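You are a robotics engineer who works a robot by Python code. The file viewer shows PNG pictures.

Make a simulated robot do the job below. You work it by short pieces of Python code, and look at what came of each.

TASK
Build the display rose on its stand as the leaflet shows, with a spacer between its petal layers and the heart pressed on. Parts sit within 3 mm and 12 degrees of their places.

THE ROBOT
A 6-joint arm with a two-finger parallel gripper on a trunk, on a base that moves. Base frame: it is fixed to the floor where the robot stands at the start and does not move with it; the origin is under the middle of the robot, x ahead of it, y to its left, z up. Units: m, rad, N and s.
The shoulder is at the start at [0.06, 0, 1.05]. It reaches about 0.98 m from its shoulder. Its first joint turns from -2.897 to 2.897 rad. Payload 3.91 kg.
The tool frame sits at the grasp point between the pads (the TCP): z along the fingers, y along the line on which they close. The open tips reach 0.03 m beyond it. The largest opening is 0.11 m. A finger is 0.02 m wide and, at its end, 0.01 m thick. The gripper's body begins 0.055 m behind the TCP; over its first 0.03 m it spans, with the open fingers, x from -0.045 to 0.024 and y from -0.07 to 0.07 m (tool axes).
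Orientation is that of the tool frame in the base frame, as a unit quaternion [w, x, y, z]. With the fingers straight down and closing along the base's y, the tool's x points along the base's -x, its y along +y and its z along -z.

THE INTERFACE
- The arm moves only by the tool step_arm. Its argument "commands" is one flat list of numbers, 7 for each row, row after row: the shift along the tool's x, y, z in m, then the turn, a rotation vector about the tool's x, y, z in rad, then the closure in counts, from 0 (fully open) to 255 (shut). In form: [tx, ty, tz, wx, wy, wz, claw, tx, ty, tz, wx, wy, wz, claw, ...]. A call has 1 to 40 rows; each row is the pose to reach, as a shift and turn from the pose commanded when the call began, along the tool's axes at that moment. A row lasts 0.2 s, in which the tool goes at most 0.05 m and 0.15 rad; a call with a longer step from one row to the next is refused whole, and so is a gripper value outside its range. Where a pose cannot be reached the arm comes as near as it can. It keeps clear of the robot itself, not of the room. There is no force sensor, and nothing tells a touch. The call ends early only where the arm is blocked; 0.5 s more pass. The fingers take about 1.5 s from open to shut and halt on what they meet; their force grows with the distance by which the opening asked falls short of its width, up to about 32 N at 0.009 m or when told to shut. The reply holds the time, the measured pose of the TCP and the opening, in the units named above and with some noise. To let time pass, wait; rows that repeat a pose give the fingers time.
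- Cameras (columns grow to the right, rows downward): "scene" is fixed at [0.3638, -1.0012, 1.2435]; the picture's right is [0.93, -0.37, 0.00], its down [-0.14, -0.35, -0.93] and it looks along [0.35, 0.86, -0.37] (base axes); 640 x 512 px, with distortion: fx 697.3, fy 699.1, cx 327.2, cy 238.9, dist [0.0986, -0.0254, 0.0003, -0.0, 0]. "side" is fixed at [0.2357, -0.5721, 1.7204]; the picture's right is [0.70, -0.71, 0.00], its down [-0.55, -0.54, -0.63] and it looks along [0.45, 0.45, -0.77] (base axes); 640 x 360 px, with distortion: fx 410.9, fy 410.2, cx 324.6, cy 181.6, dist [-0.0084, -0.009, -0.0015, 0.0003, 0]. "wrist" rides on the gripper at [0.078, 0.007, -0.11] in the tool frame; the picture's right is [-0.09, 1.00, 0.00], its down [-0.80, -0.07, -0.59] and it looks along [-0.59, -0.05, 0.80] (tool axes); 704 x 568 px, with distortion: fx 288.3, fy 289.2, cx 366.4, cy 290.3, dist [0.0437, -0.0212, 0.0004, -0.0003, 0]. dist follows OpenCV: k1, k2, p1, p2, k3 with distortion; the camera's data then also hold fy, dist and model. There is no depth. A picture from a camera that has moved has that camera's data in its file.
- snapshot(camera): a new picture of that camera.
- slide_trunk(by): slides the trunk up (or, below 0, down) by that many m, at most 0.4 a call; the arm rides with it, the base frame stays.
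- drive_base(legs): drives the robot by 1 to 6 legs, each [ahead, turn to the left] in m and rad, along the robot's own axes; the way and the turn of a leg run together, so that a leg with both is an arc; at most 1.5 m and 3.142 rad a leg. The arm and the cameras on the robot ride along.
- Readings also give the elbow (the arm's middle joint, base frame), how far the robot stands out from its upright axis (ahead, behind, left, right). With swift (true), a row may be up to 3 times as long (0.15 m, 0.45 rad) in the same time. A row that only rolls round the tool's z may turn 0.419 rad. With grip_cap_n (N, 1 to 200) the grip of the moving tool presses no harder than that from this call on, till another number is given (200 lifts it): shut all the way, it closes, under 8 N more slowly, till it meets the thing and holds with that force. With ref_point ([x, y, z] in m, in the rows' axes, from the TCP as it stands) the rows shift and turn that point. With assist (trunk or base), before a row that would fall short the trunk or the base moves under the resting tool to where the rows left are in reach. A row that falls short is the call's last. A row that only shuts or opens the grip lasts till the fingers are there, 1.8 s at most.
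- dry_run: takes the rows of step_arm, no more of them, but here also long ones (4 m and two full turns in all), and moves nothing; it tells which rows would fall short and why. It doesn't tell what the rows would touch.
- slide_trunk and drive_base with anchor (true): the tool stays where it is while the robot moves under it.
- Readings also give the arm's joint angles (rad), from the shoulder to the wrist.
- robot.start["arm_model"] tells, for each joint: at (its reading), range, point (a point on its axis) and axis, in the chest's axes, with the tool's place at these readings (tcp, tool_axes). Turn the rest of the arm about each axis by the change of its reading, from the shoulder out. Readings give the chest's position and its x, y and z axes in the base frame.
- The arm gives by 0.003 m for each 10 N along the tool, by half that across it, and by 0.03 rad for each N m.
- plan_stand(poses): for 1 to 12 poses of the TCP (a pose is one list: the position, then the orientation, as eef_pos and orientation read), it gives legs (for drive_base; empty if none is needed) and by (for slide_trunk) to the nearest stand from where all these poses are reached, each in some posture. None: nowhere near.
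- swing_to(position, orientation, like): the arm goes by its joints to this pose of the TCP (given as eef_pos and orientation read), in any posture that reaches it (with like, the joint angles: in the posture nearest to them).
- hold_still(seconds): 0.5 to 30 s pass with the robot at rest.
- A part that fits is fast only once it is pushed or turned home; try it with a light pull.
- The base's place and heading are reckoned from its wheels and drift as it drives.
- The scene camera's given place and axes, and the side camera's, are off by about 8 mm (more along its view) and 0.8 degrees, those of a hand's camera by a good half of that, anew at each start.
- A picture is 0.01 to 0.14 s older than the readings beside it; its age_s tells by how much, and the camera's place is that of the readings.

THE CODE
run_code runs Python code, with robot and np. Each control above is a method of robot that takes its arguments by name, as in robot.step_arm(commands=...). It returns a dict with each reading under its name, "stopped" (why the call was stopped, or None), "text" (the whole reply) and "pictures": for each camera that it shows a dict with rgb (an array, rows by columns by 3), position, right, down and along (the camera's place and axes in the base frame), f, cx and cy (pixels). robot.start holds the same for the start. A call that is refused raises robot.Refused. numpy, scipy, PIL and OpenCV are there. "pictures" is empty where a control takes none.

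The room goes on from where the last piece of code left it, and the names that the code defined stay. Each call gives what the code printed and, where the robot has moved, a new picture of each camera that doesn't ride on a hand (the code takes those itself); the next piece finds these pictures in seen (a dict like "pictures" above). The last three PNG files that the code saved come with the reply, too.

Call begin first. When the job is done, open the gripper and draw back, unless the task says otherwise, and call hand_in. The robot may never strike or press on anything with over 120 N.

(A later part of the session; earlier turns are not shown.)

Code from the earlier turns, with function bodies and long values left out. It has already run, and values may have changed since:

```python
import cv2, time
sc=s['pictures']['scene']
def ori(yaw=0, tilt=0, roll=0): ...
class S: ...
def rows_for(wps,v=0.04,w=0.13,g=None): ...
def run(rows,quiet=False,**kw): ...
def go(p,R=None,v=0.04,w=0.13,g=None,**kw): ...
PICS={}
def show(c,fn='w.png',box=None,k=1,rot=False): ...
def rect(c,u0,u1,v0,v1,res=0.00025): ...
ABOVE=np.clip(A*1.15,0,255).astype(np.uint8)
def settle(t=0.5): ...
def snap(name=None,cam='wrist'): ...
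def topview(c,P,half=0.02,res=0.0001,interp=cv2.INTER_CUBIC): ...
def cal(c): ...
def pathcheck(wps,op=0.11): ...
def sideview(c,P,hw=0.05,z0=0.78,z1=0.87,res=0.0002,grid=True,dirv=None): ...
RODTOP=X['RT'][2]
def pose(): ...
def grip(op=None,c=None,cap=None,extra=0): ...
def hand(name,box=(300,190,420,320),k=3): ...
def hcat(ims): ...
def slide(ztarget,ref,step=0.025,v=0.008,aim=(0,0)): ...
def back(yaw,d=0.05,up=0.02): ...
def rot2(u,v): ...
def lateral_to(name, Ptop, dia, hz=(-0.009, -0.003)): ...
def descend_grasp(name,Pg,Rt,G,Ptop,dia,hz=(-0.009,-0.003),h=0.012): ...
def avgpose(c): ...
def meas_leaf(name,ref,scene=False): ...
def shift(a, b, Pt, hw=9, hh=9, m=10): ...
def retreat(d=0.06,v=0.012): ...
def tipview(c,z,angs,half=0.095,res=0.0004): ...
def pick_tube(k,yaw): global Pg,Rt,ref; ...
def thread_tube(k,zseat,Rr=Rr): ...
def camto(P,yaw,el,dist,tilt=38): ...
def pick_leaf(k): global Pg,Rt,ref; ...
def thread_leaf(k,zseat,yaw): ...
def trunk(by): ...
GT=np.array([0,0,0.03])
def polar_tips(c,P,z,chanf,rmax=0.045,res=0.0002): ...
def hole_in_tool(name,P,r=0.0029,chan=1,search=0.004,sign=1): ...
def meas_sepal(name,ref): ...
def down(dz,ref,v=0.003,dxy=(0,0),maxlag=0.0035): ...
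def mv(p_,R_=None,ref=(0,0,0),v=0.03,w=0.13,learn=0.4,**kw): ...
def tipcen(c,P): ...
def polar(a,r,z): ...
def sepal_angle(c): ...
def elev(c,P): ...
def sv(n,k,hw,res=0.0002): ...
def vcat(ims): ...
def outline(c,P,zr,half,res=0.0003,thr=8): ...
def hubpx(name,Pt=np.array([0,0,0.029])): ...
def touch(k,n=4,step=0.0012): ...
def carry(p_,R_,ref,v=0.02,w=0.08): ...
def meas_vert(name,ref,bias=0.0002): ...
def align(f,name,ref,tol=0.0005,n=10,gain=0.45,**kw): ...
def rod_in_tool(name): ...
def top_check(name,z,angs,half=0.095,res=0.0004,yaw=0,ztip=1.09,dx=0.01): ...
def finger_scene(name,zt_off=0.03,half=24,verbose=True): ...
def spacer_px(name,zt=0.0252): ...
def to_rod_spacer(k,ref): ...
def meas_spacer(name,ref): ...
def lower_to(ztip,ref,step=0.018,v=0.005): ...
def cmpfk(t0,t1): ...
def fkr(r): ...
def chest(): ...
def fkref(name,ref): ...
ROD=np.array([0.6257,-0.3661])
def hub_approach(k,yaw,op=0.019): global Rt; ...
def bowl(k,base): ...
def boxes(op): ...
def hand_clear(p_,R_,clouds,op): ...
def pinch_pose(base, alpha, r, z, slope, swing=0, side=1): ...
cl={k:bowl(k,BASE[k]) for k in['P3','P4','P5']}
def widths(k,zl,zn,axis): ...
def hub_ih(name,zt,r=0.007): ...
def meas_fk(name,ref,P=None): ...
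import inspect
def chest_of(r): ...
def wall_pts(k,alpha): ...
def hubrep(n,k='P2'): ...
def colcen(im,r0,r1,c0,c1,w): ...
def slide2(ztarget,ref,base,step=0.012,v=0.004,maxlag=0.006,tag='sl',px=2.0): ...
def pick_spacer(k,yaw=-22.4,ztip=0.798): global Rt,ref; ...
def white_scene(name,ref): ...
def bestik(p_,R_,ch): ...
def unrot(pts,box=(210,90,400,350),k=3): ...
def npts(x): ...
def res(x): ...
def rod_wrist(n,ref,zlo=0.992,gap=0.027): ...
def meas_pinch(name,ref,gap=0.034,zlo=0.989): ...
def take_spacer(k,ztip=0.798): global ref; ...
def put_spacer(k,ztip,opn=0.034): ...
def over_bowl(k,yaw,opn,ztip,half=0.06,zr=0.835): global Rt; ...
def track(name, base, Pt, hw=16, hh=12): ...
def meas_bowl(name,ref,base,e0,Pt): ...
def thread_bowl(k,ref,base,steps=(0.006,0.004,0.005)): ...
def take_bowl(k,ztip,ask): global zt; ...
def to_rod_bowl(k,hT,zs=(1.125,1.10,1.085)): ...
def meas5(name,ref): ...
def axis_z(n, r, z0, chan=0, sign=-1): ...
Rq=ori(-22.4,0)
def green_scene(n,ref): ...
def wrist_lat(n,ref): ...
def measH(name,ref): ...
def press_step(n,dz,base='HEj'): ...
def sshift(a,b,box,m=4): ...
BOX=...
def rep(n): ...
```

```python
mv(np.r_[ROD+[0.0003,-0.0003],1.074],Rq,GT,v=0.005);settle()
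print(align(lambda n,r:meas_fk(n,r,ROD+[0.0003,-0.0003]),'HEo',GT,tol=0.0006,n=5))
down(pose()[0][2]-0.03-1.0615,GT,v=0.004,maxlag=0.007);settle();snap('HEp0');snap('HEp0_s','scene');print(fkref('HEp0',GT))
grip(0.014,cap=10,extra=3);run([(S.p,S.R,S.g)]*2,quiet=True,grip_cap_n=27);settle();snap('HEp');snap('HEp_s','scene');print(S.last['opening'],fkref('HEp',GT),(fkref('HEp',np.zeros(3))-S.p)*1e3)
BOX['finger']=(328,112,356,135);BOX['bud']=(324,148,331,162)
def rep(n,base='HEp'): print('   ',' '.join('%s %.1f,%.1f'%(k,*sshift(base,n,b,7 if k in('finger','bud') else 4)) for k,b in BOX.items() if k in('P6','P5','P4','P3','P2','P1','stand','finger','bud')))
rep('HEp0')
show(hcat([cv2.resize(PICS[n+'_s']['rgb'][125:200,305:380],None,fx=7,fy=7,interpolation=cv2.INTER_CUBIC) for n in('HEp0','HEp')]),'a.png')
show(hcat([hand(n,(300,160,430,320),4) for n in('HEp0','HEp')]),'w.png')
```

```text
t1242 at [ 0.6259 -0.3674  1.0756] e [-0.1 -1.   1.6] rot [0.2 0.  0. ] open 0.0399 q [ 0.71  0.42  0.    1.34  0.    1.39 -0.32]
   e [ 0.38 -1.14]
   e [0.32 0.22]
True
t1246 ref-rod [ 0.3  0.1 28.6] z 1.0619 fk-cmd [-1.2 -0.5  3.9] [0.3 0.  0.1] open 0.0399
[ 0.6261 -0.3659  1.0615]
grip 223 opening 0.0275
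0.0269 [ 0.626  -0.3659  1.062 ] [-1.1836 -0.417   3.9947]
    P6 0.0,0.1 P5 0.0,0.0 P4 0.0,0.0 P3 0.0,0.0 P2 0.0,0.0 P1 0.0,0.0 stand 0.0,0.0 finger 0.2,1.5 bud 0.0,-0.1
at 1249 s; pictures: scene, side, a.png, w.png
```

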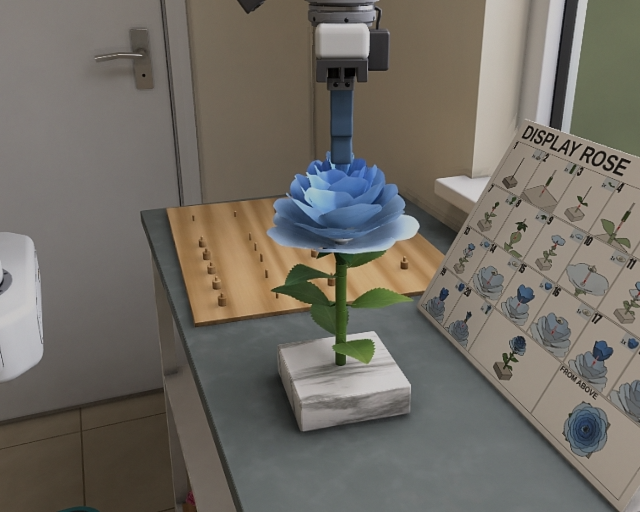

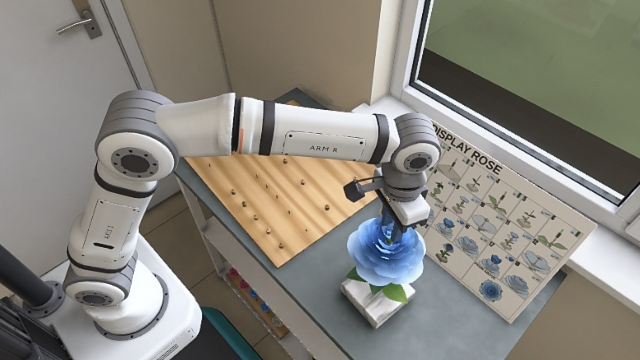

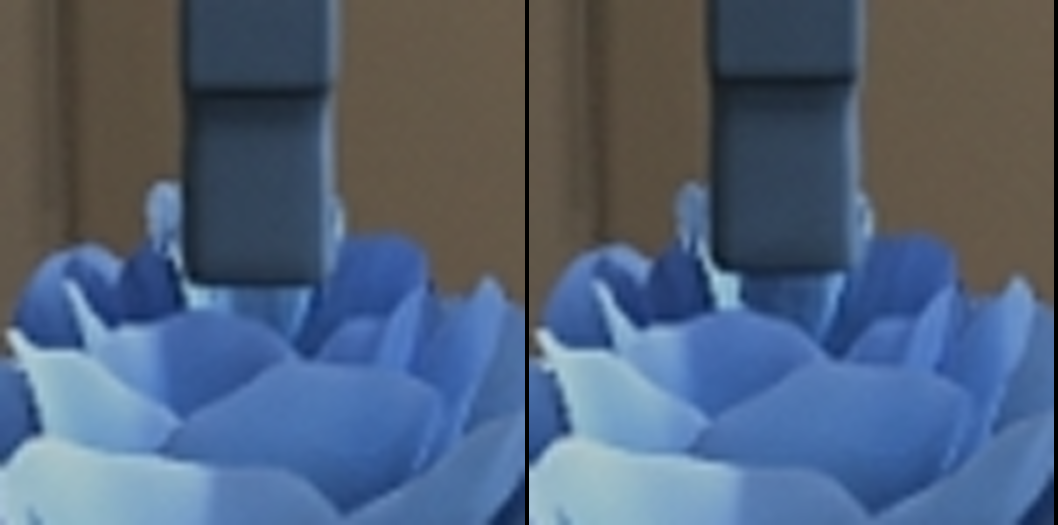

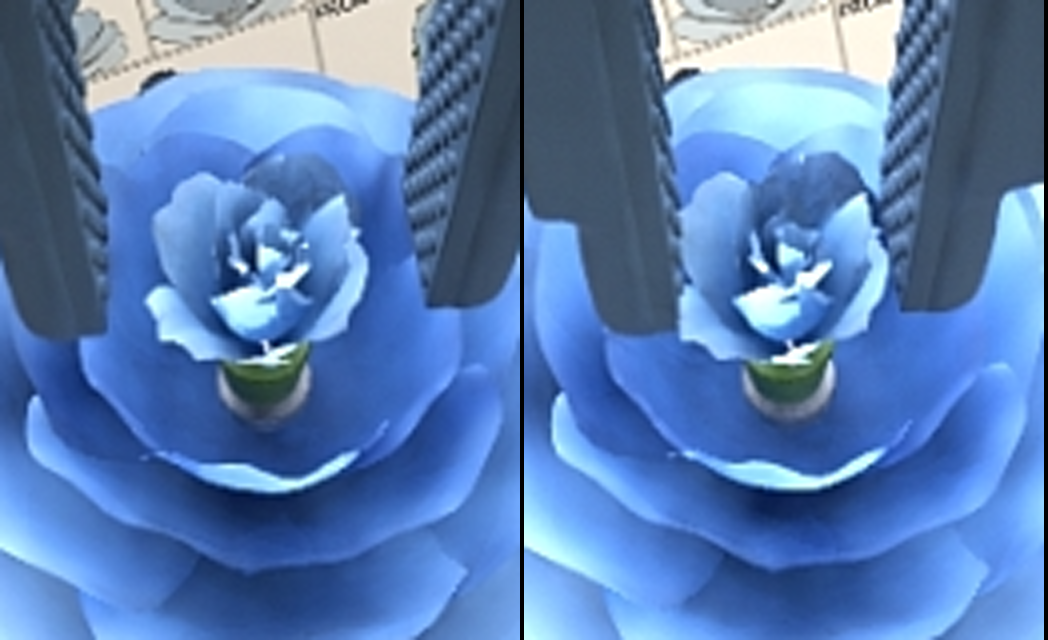

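```python
BUD=np.array([0,0,0.031]);HB=np.array([0.0003,-0.0001,0.0608+0.0058])
for i in range(6):
    n='HEq%d'%i;P,lag,sl=press_step(n,0.002,'HEp');rep(n)
    if abs(sl).max()>1.5 or lag[2]>0.0122: break
show(hcat([cv2.resize(PICS[m+'_s']['rgb'][125:200,305:380],None,fx=7,fy=7,interpolation=cv2.INTER_CUBIC) for m in('HEp',n)]),'a.png')
show(hcat([hand(m,(330,215,400,285),8) for m in('HEp',n)]),'w.png')
```

```text
HEq0 hub bottom [ 0.6256 -0.3658  1.025 ] lag [-1.2 -0.4  5.6] slip (array([0., 0.]), 1.0) open 0.0269
    P6 0.0,0.0 P5 0.0,0.0 P4 0.0,0.0 P3 0.0,0.0 P2 0.0,0.0 P1 0.0,0.0 stand 0.0,0.0 finger -0.1,0.0 bud -0.1,-0.1
HEq1 hub bottom [ 0.6256 -0.366   1.0235] lag [-1.4 -0.5  6.1] slip (array([0., 0.]), 1.0) open 0.0269
    P6 0.0,0.5 P5 0.0,0.0 P4 0.0,0.0 P3 0.0,0.0 P2 0.0,0.0 P1 0.0,0.0 stand 0.0,0.0 finger -0.2,1.6 bud -0.1,1.5
HEq2 hub bottom [ 0.6257 -0.366   1.0225] lag [-1.3 -0.5  7.1] slip (array([0., 0.]), 1.0) open 0.0269
    P6 -0.1,0.5 P5 0.0,0.0 P4 0.0,0.0 P3 0.0,0.0 P2 0.0,0.0 P1 0.0,0.0 stand 0.0,0.0 finger -0.2,3.0 bud -0.1,2.6
HEq3 hub bottom [ 0.6261 -0.366   1.0219] lag [-0.9 -0.4  8.6] slip (array([0., 0.]), 0.99) open 0.0269
    P6 -0.1,0.9 P5 0.0,0.1 P4 0.0,0.1 P3 0.0,0.1 P2 0.0,0.1 P1 0.0,0.0 stand 0.0,0.0 finger -0.4,3.5 bud -0.2,3.0
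HEq4 hub bottom [ 0.6259 -0.3658  1.0215] lag [-1.2 -0.2 10.1] slip (array([0., 0.]), 1.0) open 0.0269
    P6 -0.2,1.1 P5 -0.1,0.2 P4 0.0,0.2 P3 0.0,0.1 P2 -0.1,0.2 P1 0.0,0.0 stand 0.0,0.0 finger -0.5,3.5 bud -0.2,3.4
HEq5 hub bottom [ 0.626  -0.3663  1.0208] lag [-1.3 -0.6 11.4] slip (array([0., 0.]), 0.99) open 0.0269
    P6 -0.2,1.1 P5 -0.1,0.4 P4 0.0,0.4 P3 0.1,0.1 P2 -0.1,0.2 P1 0.0,0.0 stand 0.0,0.0 finger -0.8,3.6 bud -0.4,3.6
at 1255 s; pictures: scene, side, a.png, w.png
```

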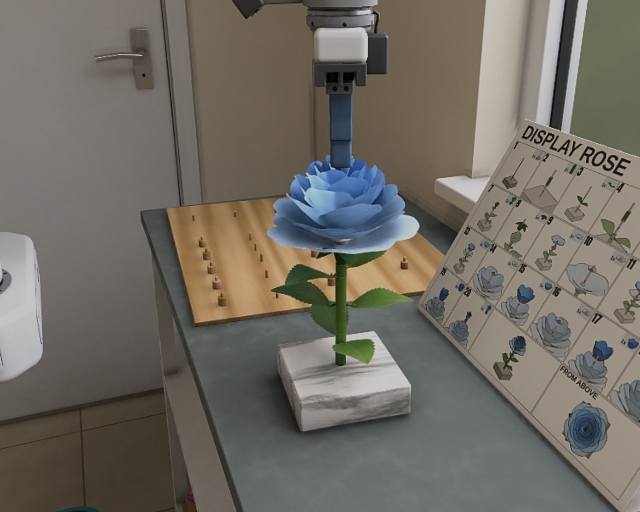

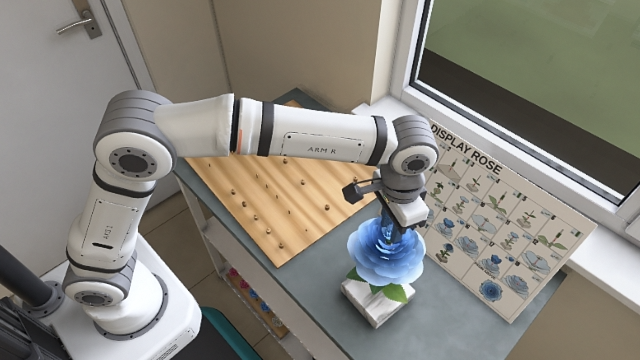

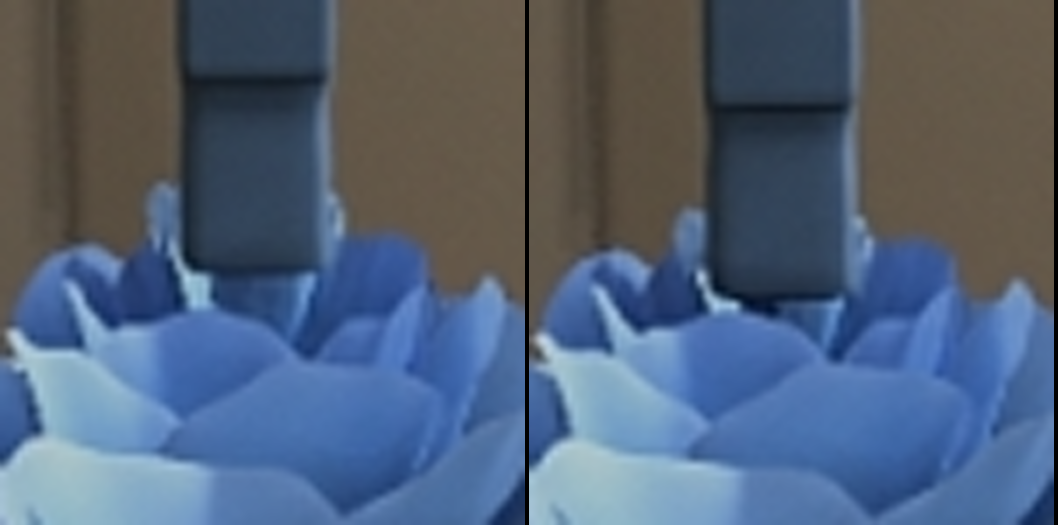

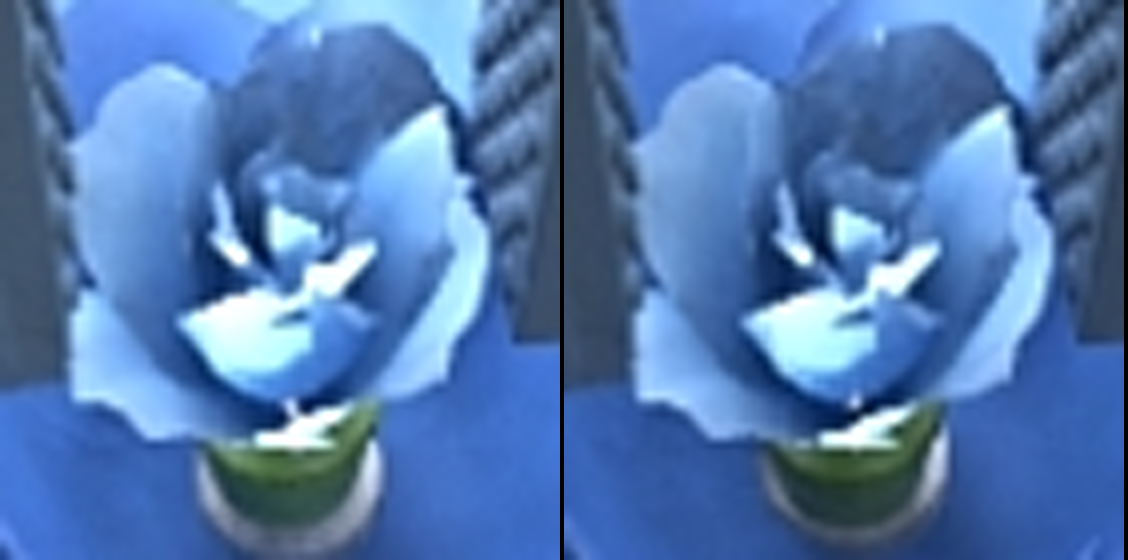

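```python
press_step('HEq6',0.002,'HEp');rep('HEq6')
for i,dz in enumerate((-0.003,-0.003,-0.003,-0.0015,-0.0012)):
    n='HEr%d'%i;P,lag,sl=press_step(n,dz,'HEp');rep(n)
    if sshift('HEp',n,BOX['bud'],7)[1]<2.7: break
```

```text
HEq6 hub bottom [ 0.6261 -0.3665  1.0208] lag [-1.2 -0.6 13.5] slip (array([0., 0.]), 0.99) open 0.0269
    P6 -0.4,1.1 P5 -0.2,0.6 P4 0.0,0.5 P3 0.1,0.1 P2 -0.1,0.4 P1 -0.1,0.0 stand 0.0,0.0 finger -1.0,3.6 bud -0.6,3.9
HEr0 hub bottom [ 0.6257 -0.3661  1.0207] lag [-1.5 -0.4 10.3] slip (array([0., 0.]), 0.99) open 0.0269
    P6 -0.4,1.1 P5 -0.2,0.6 P4 -0.2,0.5 P3 -0.1,0.2 P2 -0.2,0.4 P1 -0.1,-0.1 stand 0.0,0.0 finger -0.8,3.9 bud -0.5,3.9
HEr1 hub bottom [ 0.6259 -0.3663  1.021 ] lag [-1.2 -0.7  7.6] slip (array([0., 0.]), 0.99) open 0.0269
    P6 -0.2,1.2 P5 -0.2,0.6 P4 -0.2,0.5 P3 0.0,0.1 P2 -0.2,0.4 P1 -0.1,-0.1 stand 0.0,0.0 finger -0.4,4.0 bud -0.4,3.5
HEr2 hub bottom [ 0.6253 -0.3655  1.0214] lag [-1.6 -0.2  5. ] slip (array([0., 0.]), 0.99) open 0.0269
    P6 -0.1,1.1 P5 -0.1,0.5 P4 -0.2,0.4 P3 -0.1,0.1 P2 -0.2,0.2 P1 -0.1,-0.1 stand 0.0,0.0 finger -0.2,3.9 bud -0.1,3.5
HEr3 hub bottom [ 0.6254 -0.3659  1.0215] lag [-1.5 -0.8  3.6] slip (array([0., 0.]), 0.99) open 0.0269
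    P6 0.0,1.1 P5 -0.1,0.4 P4 -0.2,0.4 P3 -0.1,0.1 P2 -0.1,0.2 P1 -0.1,-0.1 stand 0.0,0.0 finger -0.1,4.0 bud -0.1,3.5
HEr4 hub bottom [ 0.6251 -0.3658  1.0221] lag [-1.6 -0.7  3. ] slip (array([0., 0.]), 0.99) open 0.0269
    P6 0.0,1.0 P5 -0.1,0.1 P4 -0.2,0.1 P3 0.0,0.0 P2 -0.1,0.2 P1 -0.1,-0.1 stand 0.0,0.0 finger 0.1,3.9 bud -0.1,3.1
at 1262 s; pictures: scene, side
```

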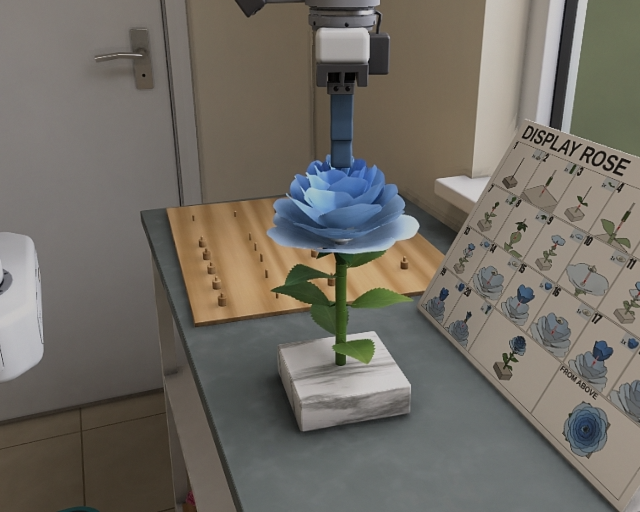

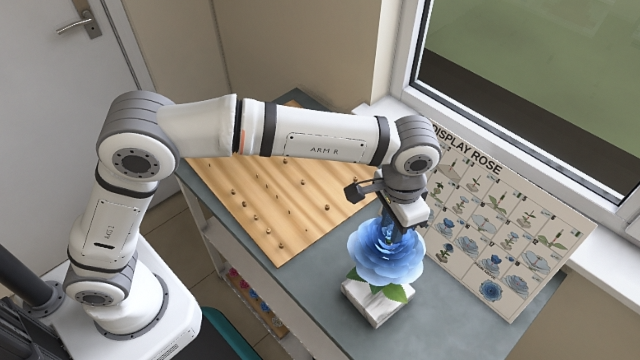

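```python
for i,dz in enumerate((-0.0012,-0.0012)):
    n='HEs%d'%i;P,lag,sl=press_step(n,dz,'HEp');rep(n)
    if sshift('HEp',n,BOX['bud'],7)[1]<2.3: break
```

```text
HEs0 hub bottom [ 0.6256 -0.3657  1.0221] lag [-1.1 -0.5  1.9] slip (array([0., 0.]), 0.99) open 0.0269
    P6 0.0,0.6 P5 -0.1,0.0 P4 -0.1,0.0 P3 0.0,0.0 P2 0.0,0.0 P1 0.0,0.0 stand 0.0,0.0 finger 0.1,3.4 bud -0.1,2.4
HEs1 hub bottom [ 0.625  -0.3659  1.0244] lag [-2.1 -0.7  2.9] slip (array([0., 0.]), 0.99) open 0.0269
    P6 0.1,0.5 P5 0.0,0.0 P4 0.0,0.1 P3 0.0,0.0 P2 0.0,0.0 P1 0.0,0.0 stand 0.0,0.0 finger -0.1,1.8 bud -0.1,1.2
at 1265 s; pictures: scene, side
```

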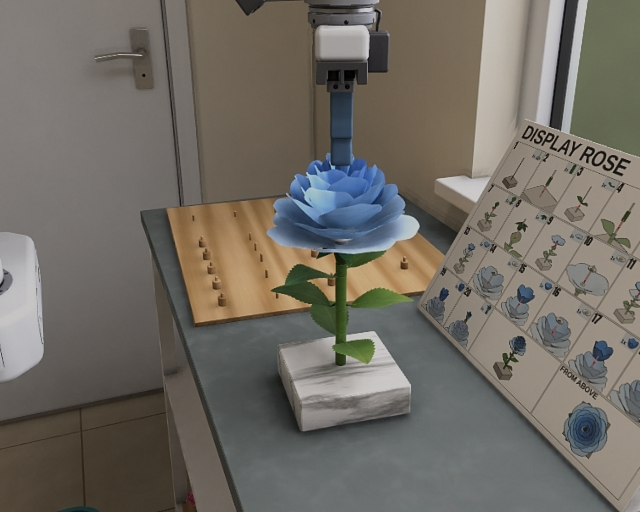

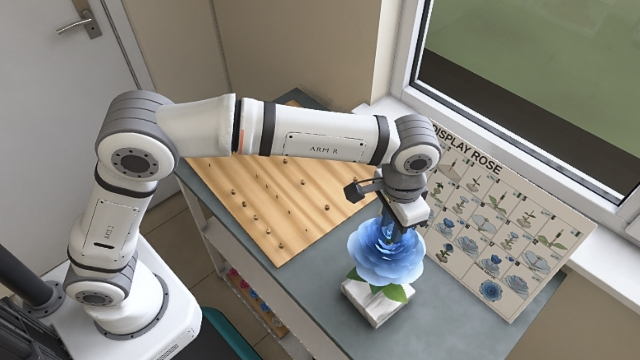

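```python
z0=PICS['HEp']['cmd'][0][2];LOG=[]
def pstep(n,dz):
    p1=S.p-[0,0,dz];run(rows_for([(p1,None)],0.002)+[(p1,S.R,S.g)],quiet=True);settle();snap(n);snap(n+'_s','scene')
    lag=(fkref(n,np.zeros(3))-S.p)*1e3;sl=shift('HEp',n,BUD,16,18,8)[0];b=sshift('HEp',n,BOX['bud'],7);f=sshift('HEp',n,(328,128,356,146),7);p5=sshift('HEp',n,BOX['P5']);st=sshift('HEp',n,BOX['stand'])
    cmd=(S.p[2]-z0)*1e3;L=-f[1]*1.04-cmd;LOG.append((cmd,b[1],f[1],L,lag[2]))
    print('%s cmd %.1f bud %.1f finger %.1f L %.1f lag'%(n,cmd,b[1],f[1],L),lag.round(1),'P5',p5,'stand',st,'slip',sl);return b[1],L,sl
for i in range(4): pstep('HEt%d'%i,-0.001)
for i in range(10): pstep('HEu%d'%i,0.001)
```

```text
HEt0 cmd 1.1 bud 0.8 finger 1.4 L -2.5 lag [-1.2 -0.6  1.7] P5 (-0.125, 0.0) stand (0.0, 0.0) slip [0. 0.]
HEt1 cmd 2.1 bud 0.6 finger 0.8 L -2.9 lag [-1.5 -0.5  0.8] P5 (-0.125, 0.0) stand (0.0, 0.0) slip [0. 0.]
HEt2 cmd 3.1 bud -0.9 finger -0.6 L -2.4 lag [-1.1 -0.6  2.1] P5 (0.0, 0.0) stand (0.0, 0.0) slip [0. 0.]
HEt3 cmd 4.1 bud -5.6 finger -6.0 L 2.1 lag [-2.  -0.4  5.9] P5 (0.0, 0.0) stand (0.0, 0.0) slip [0. 0.]
HEu0 cmd 3.1 bud -5.0 finger -5.1 L 2.2 lag [-2.6 -0.8  5.3] P5 (0.0, 0.0) stand (0.0, 0.0) slip [0. 0.]
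HEu1 cmd 2.1 bud -4.4 finger -4.5 L 2.6 lag [-3.  -0.2  6.4] P5 (0.0, 0.0) stand (0.0, 0.0) slip [0. 0.]
HEu2 cmd 1.1 bud -4.1 finger -4.4 L 3.5 lag [-2.  -0.2  6.9] P5 (0.0, 0.0) stand (0.0, 0.0) slip [0. 0.]
HEu3 cmd 0.1 bud -4.0 finger -4.4 L 4.5 lag [-2.6 -0.5  8.3] P5 (0.0, 0.0) stand (0.0, 0.0) slip [0. 0.]
HEu4 cmd -0.9 bud -3.8 finger -3.9 L 4.9 lag [-2.1  0.   7.9] P5 (0.0, 0.0) stand (0.0, 0.0) slip [0. 0.]
HEu5 cmd -1.9 bud -2.6 finger -2.8 L 4.8 lag [-2.2 -0.1  8.5] P5 (-0.125, 0.0) stand (0.0, 0.0) slip [0. 0.]
HEu6 cmd -2.9 bud -2.0 finger -2.1 L 5.1 lag [-1.6 -0.1  8.8] P5 (-0.125, 0.0) stand (0.0, 0.0) slip [0. 0.]
HEu7 cmd -3.9 bud -1.9 finger -1.9 L 5.8 lag [-1.6 -0.1  9.5] P5 (-0.125, 0.0) stand (0.0, 0.0) slip [0. 0.]
HEu8 cmd -4.9 bud 0.1 finger 0.0 L 4.9 lag [-1.8 -0.1  8.3] P5 (-0.125, 0.0) stand (0.0, 0.0) slip [0. 0.]
HEu9 cmd -5.9 bud 1.0 finger 0.8 L 5.1 lag [-1.7 -0.5  8.5] P5 (-0.125, 0.0) stand (0.0, 0.0) slip [0. 0.]
at 1280 s; pictures: scene, side
```

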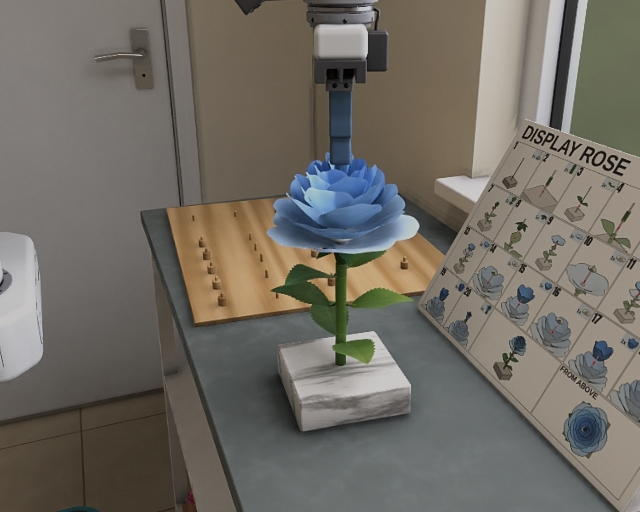

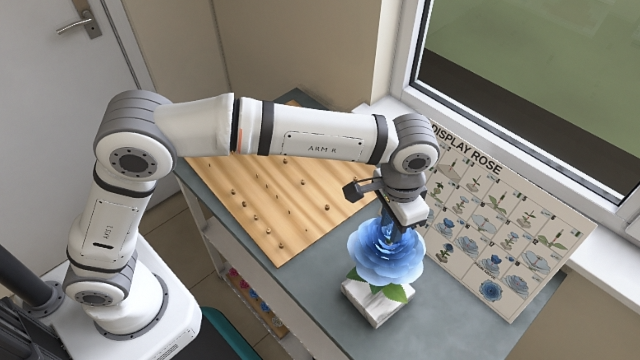

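```python
for i in range(6):
    b,L,sl=pstep('HEv%d'%i,0.0015)
    if L>10 or abs(sl).max()>1.5: break
for i in range(5):
    b,L,sl=pstep('HEw%d'%i,-min(0.003,(L-2.2)/1000))
    if L<3.0: break
grip(0.033,extra=1);go(S.p+[0,0,0.008],v=0.004,quiet=True);grip(0.04,extra=1);go(S.p+[0,0,0.022],v=0.008,quiet=True);settle();snap('HEx');snap('HEx_s','scene')
BOX['budtop']=(325,146,357,162)
print('bud sunk since first release (px)',sshift('HEn1','HEx',BOX['budtop'],7),{k:sshift('HEn1','HEx',BOX[k]) for k in('P5','P4','P3','P2','P1','stand')})
show(hcat([cv2.resize(PICS[n+'_s']['rgb'][125:200,305:380],None,fx=7,fy=7,interpolation=cv2.INTER_CUBIC) for n in('HEn1','HEx')]),'a.png')
show(hcat([sideview(cal(n),np.r_[ROD,RODTOP],0.016,0.995,1.06,0.0001) for n in('HEn1','HEx')]),'w.png')
```

```text
HEv0 cmd -7.4 bud 2.6 finger 2.5 L 4.8 lag [-2.3 -0.2  8.5] P5 (-0.125, 0.0) stand (0.0, 0.0) slip [0. 0.]
HEv1 cmd -8.9 bud 3.0 finger 3.2 L 5.5 lag [-2.  -0.   8.9] P5 (-0.25, 0.25) stand (0.0, 0.0) slip [0. 0.]
HEv2 cmd -10.4 bud 3.4 finger 3.8 L 6.5 lag [-1.8 -0.1 10.3] P5 (-0.375, 0.5) stand (0.0, 0.0) slip [0. 0.]
HEv3 cmd -11.9 bud 3.4 finger 3.9 L 7.9 lag [-1.8 -0.3 11.5] P5 (-0.5, 0.625) stand (0.0, 0.0) slip [0. 0.]
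HEv4 cmd -13.4 bud 3.2 finger 3.9 L 9.4 lag [-1.9 -0.6 12.8] P5 (-0.5, 0.75) stand (0.0, 0.0) slip [0. 0.]
HEv5 cmd -14.9 bud 3.8 finger 4.0 L 10.7 lag [-1.8 -0.5 14.1] P5 (-0.625, 0.875) stand (0.0, 0.0) slip [0. 0.]
HEw0 cmd -11.9 bud 3.8 finger 4.0 L 7.7 lag [-2.7 -0.6 12. ] P5 (-0.625, 0.875) stand (0.0, 0.0) slip [0. 0.]
HEw1 cmd -8.9 bud 3.8 finger 4.0 L 4.7 lag [-2.3  0.1  8. ] P5 (-0.625, 0.875) stand (0.0, 0.0) slip [0. 0.]
HEw2 cmd -6.4 bud 3.5 finger 4.0 L 2.2 lag [-1.6 -0.6  5.9] P5 (-0.625, 0.75) stand (0.0, 0.0) slip [0. 0.]
grip 178 opening 0.0326
grip 162 opening 0.0398
bud sunk since first release (px) (-0.75, 3.5) {'P5': (-0.375, 0.75), 'P4': (-0.25, 0.375), 'P3': (0.0, -0.125), 'P2': (-0.25, 0.375), 'P1': (-0.125, -0.125), 'stand': (0.0, 0.0)}
at 1294 s; pictures: scene, side, a.png, w.png
```

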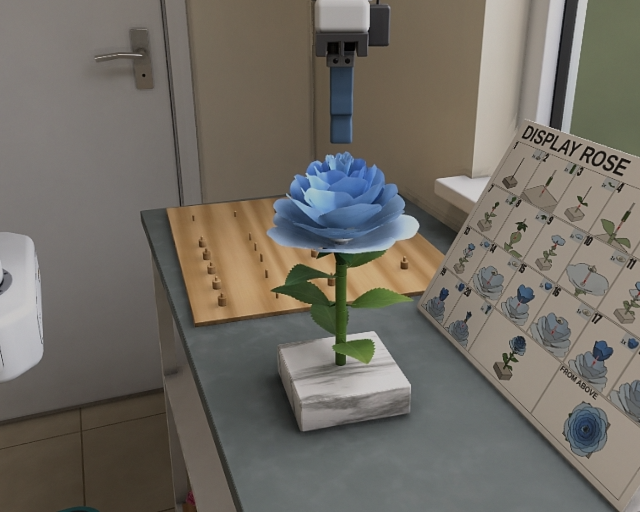

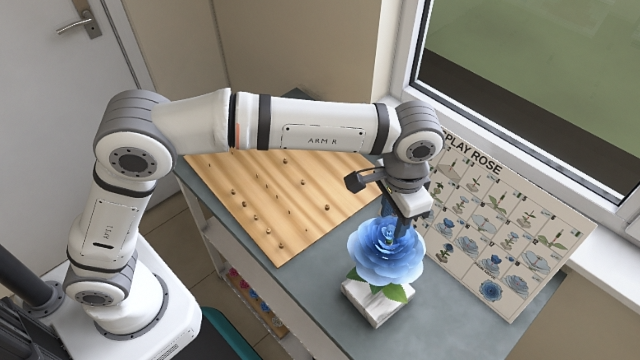

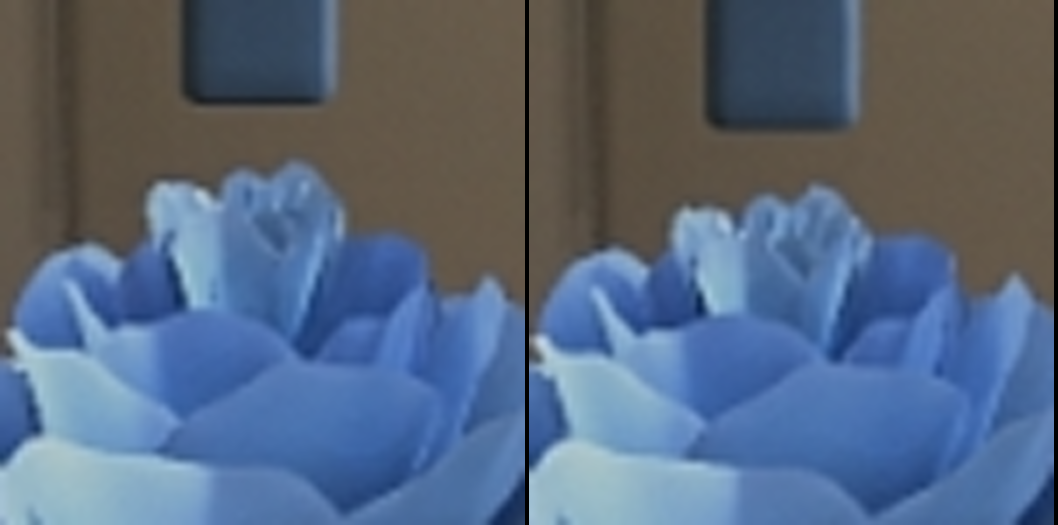

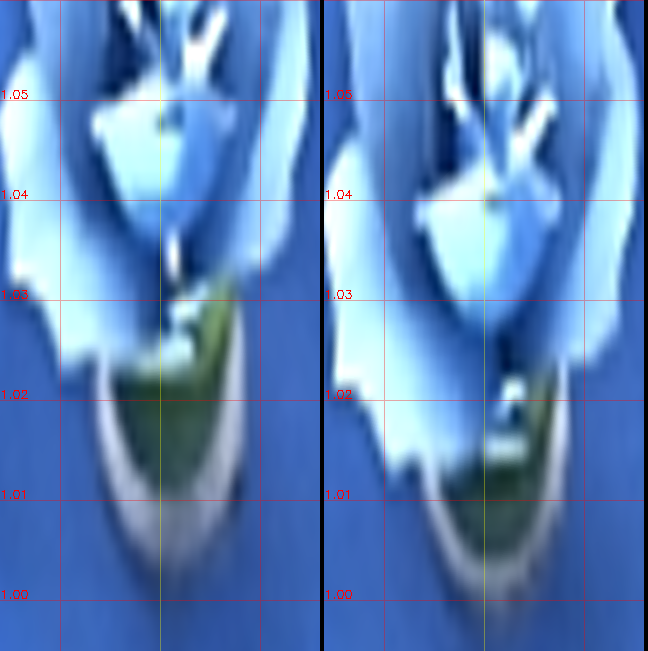

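```python
grip(0.11)
yaw=-22.4;mv(np.r_[ROD+[0.03,-0.012],1.125],ori(yaw,0),GT,v=0.02)
pc,Rc=camto(np.r_[ROD,1.04],yaw,89.9,0.24,tilt=-8);print(pc+Rc@GT);pathcheck([(pc,Rc)])
print(hand_clear(pc,Rc,{'leaflet':cl['leaflet'],'P1':bowl('P1',np.r_[ROD,0.967]),'P6':bowl('P6',np.r_[ROD,1.025])},0.11))
print(type(ABOVE),getattr(ABOVE,'shape',None));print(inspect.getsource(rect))
show(ABOVE,'a.png')
```

```text
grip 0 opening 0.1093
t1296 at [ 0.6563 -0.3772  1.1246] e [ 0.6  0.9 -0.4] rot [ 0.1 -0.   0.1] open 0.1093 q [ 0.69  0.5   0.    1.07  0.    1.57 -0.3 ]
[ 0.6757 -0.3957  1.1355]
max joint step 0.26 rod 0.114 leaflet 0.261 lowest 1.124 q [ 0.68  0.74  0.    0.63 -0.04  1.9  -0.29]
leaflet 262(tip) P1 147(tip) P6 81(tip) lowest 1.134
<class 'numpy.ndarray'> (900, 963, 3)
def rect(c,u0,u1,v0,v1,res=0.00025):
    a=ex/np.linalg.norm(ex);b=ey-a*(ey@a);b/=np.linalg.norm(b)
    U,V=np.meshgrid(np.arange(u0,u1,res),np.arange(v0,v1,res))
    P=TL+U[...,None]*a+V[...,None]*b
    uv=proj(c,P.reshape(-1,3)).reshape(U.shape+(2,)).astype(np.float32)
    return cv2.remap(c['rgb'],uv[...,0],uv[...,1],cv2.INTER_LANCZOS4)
at 1296 s; pictures: scene, side, a.png
```

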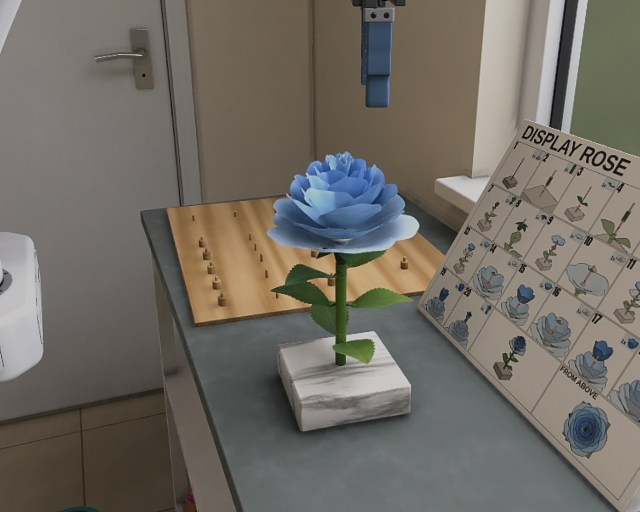

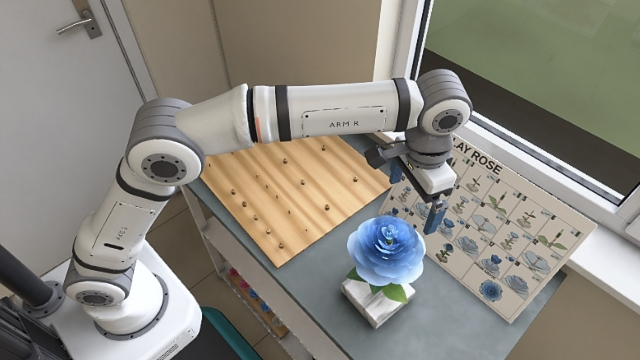

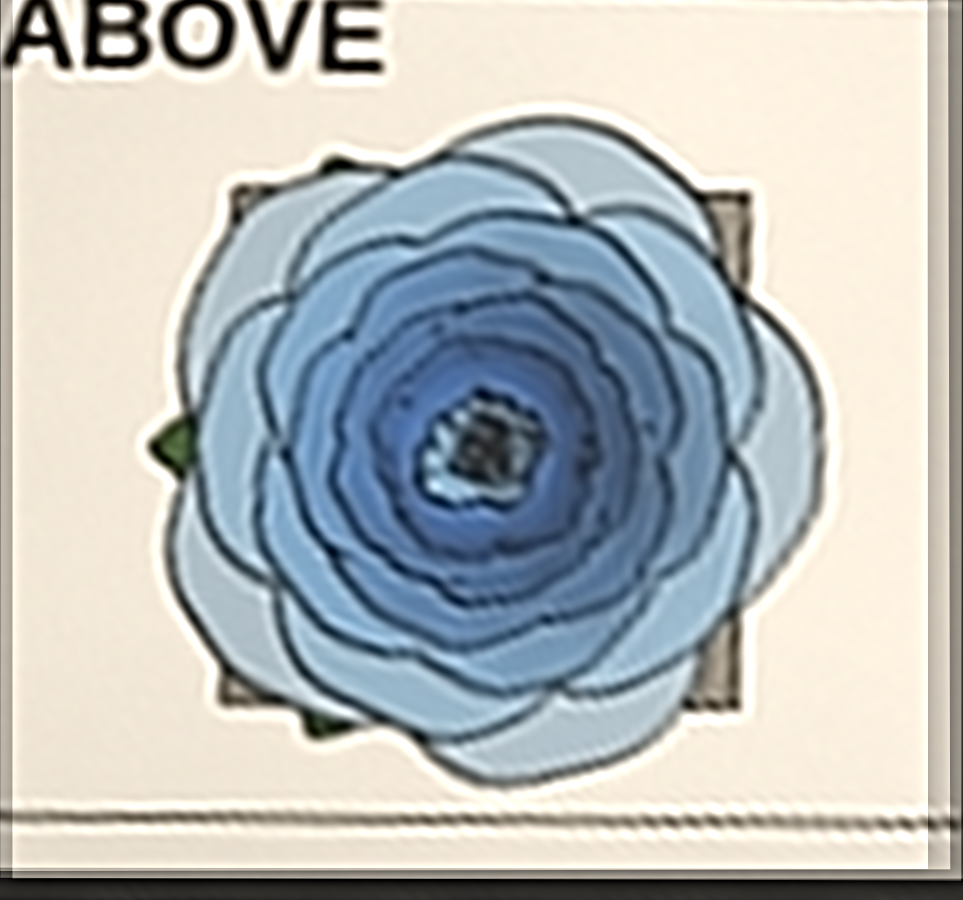

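```python
mv(pc,Rc,v=0.02);settle();c=cal(snap('fin1'));print(c['position'][:2]-ROD,c['position'][2])
im=topview(c,np.r_[ROD,1.0],0.105,0.0003)
M=cv2.getRotationMatrix2D((im.shape[1]/2,im.shape[0]/2),6.6,1);im=cv2.warpAffine(im,M,im.shape[1::-1])
ab=cv2.resize(ABOVE[448-400:448+400,487-400:487+400],(701,701),interpolation=cv2.INTER_AREA)
show(hcat([im,ab]),'w.png')
h=topview(c,np.r_[ROD,1.06],0.035,0.0001);M=cv2.getRotationMatrix2D((h.shape[1]/2,h.shape[0]/2),6.6,1);h=cv2.warpAffine(h,M,h.shape[1::-1])
show(hcat([h,cv2.resize(ABOVE[448-145:448+145,485-145:485+145],(701,701),interpolation=cv2.INTER_CUBIC)]),'a.png')
```

```text
t1297 at [ 0.6796 -0.3965  1.1654] e [0.1 0.8 0.2] rot [ 0.  -0.1  0.2] open 0.1093 q [ 0.68  0.74  0.    0.64 -0.04  1.9  -0.3 ]
[-0.0006  0.0007] 1.2800666873037376
at 1298 s; pictures: scene, side, w.png, a.png
```

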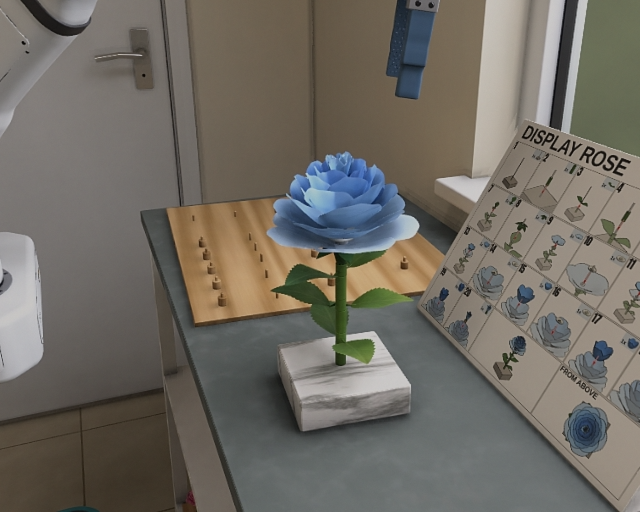

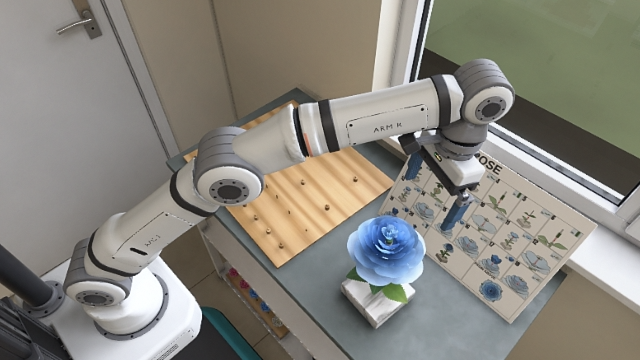

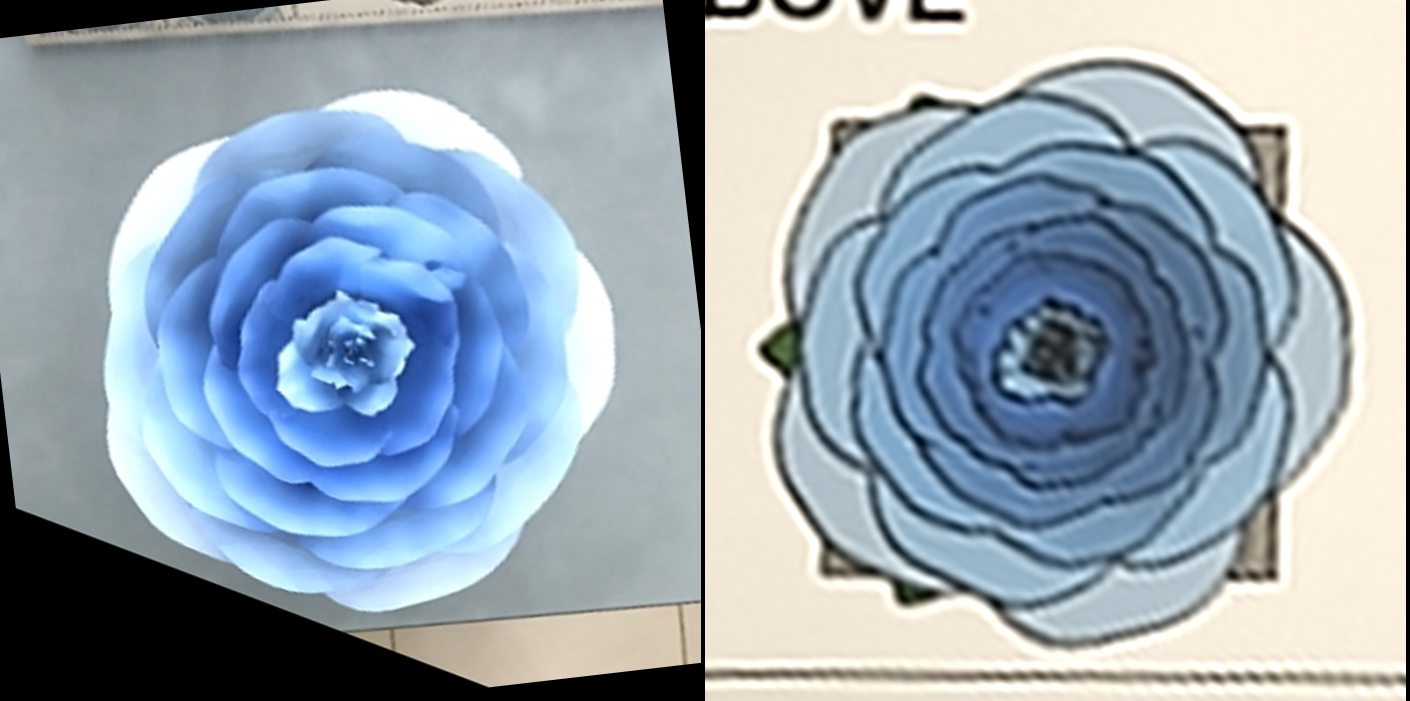

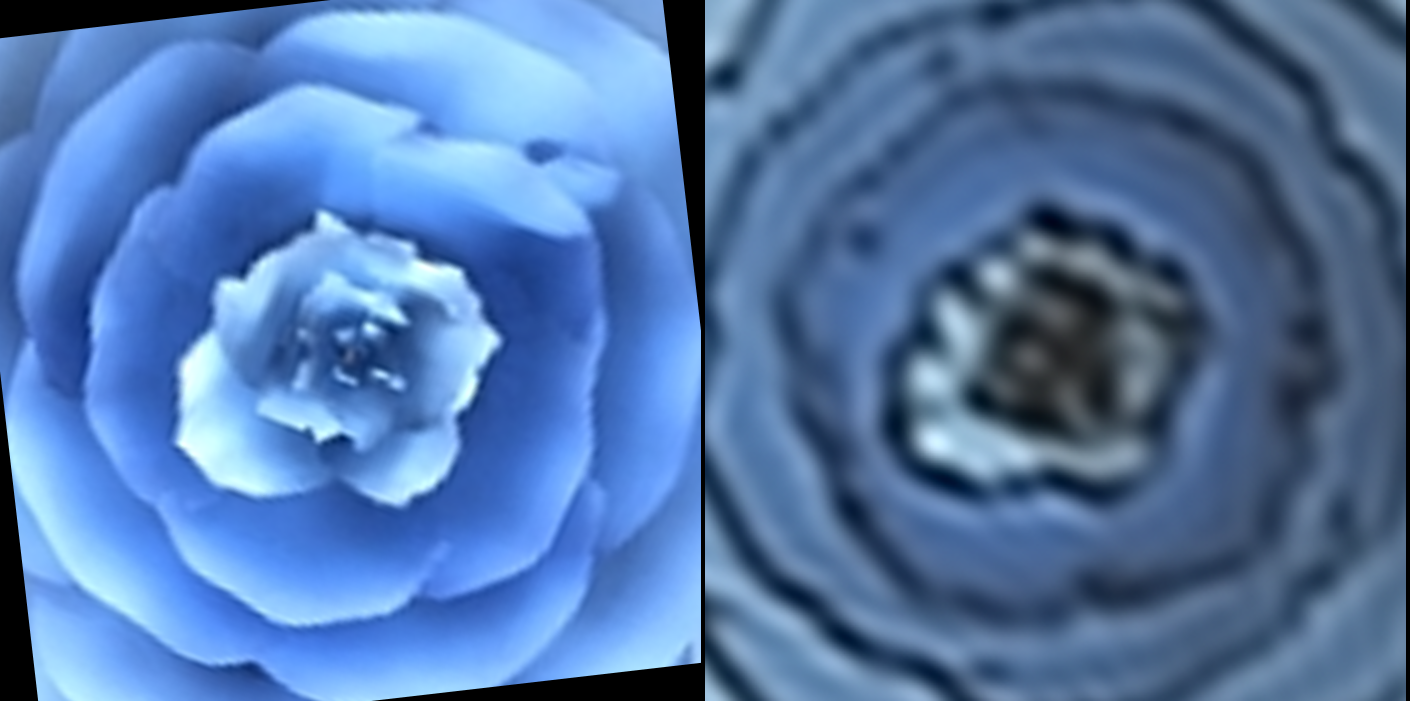

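```python
mv((0.60,-0.25,1.20),ori(-15,0),GT,v=0.03);mv((0.55,-0.02,1.18),ori(0,0),GT,v=0.04);settle(3)
snap('end_s','scene')
print('since heart release',{k:sshift('HEx','end',BOX[k]) for k in('budtop','P5','P4','P3','P2','P1','leaf3','leaf','stand')})
B2={'leafL':(272,278,330,305),'leafR':(350,285,415,312),'leafN':(332,336,378,364),'leafUL':(283,262,335,284),'stand':(275,338,320,430),'P1':(395,215,425,240)}
print('since step 10',{k:sshift('p2i','end',b) for k,b in B2.items()})
d=seen['scene'];print('stand since start',np.abs(PICS['end_s']['rgb'][372:432,278:412].astype(float)-sc['rgb'][372:432,278:412].astype(float)).mean())
show(hcat([cv2.resize(sc['rgb'][140:440,255:435],None,fx=3,fy=3,interpolation=cv2.INTER_CUBIC),cv2.resize(PICS['end_s']['rgb'][140:440,255:435],None,fx=3,fy=3,interpolation=cv2.INTER_CUBIC)]),'a.png')
print(S.last['opening'],S.last['eef_pos'])
```

```text
t1300 at [ 0.5985 -0.2514  1.2016] e [-1.5 -1.4  1.6] rot [0.2 0.1 0. ] open 0.1093 q [ 0.56  0.18  0.    1.33  0.    1.64 -0.3 ]
t1302 at [ 0.5487 -0.0209  1.1801] e [-1.3 -0.9  0.1] rot [0.4 0.1 0.1] open 0.1093 q [ 0.06 -0.14  0.    1.74  0.01  1.54 -0.06]
since heart release {'budtop': (0.0, 0.0), 'P5': (0.125, 0.125), 'P4': (0.0, 0.0), 'P3': (0.0, 0.0), 'P2': (0.0, 0.125), 'P1': (0.0, 0.0), 'leaf3': (0.0, 0.0), 'leaf': (0.0, 0.0), 'stand': (0.0, 0.0)}
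since step 10 {'leafL': (0.0, 0.125), 'leafR': (0.0, 0.0), 'leafN': (0.0, 0.0), 'leafUL': (0.0, 0.0), 'stand': (0.0, 0.0), 'P1': (0.0, -0.125)}
stand since start 9.432669983416252
0.1093 [0.5487, -0.0213, 1.2098]
at 1305 s; pictures: scene, side, a.png
```

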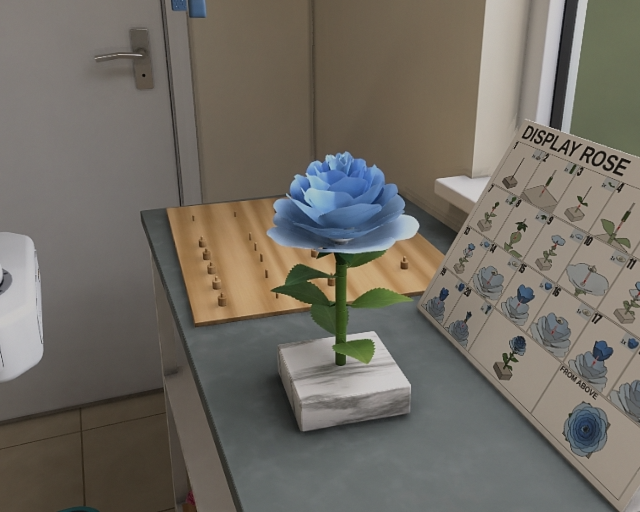

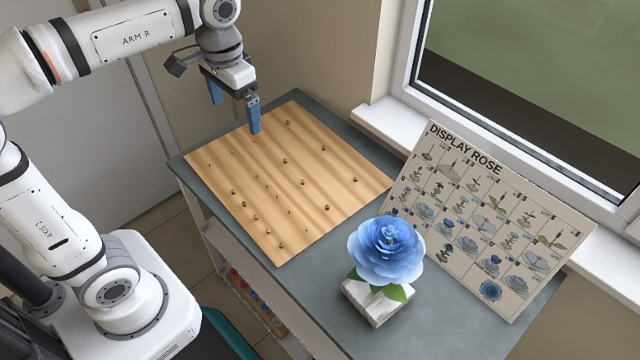

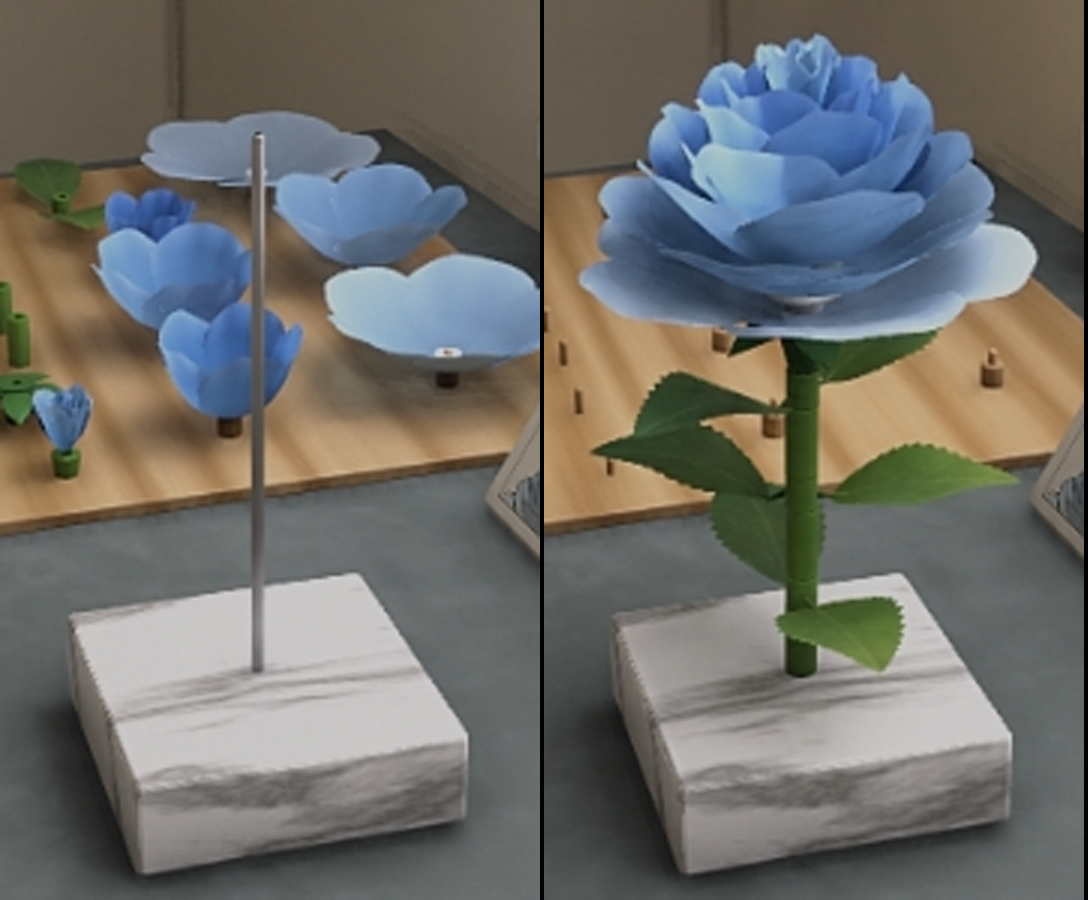

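Request:
hand_in()

```text
Handed in.
```

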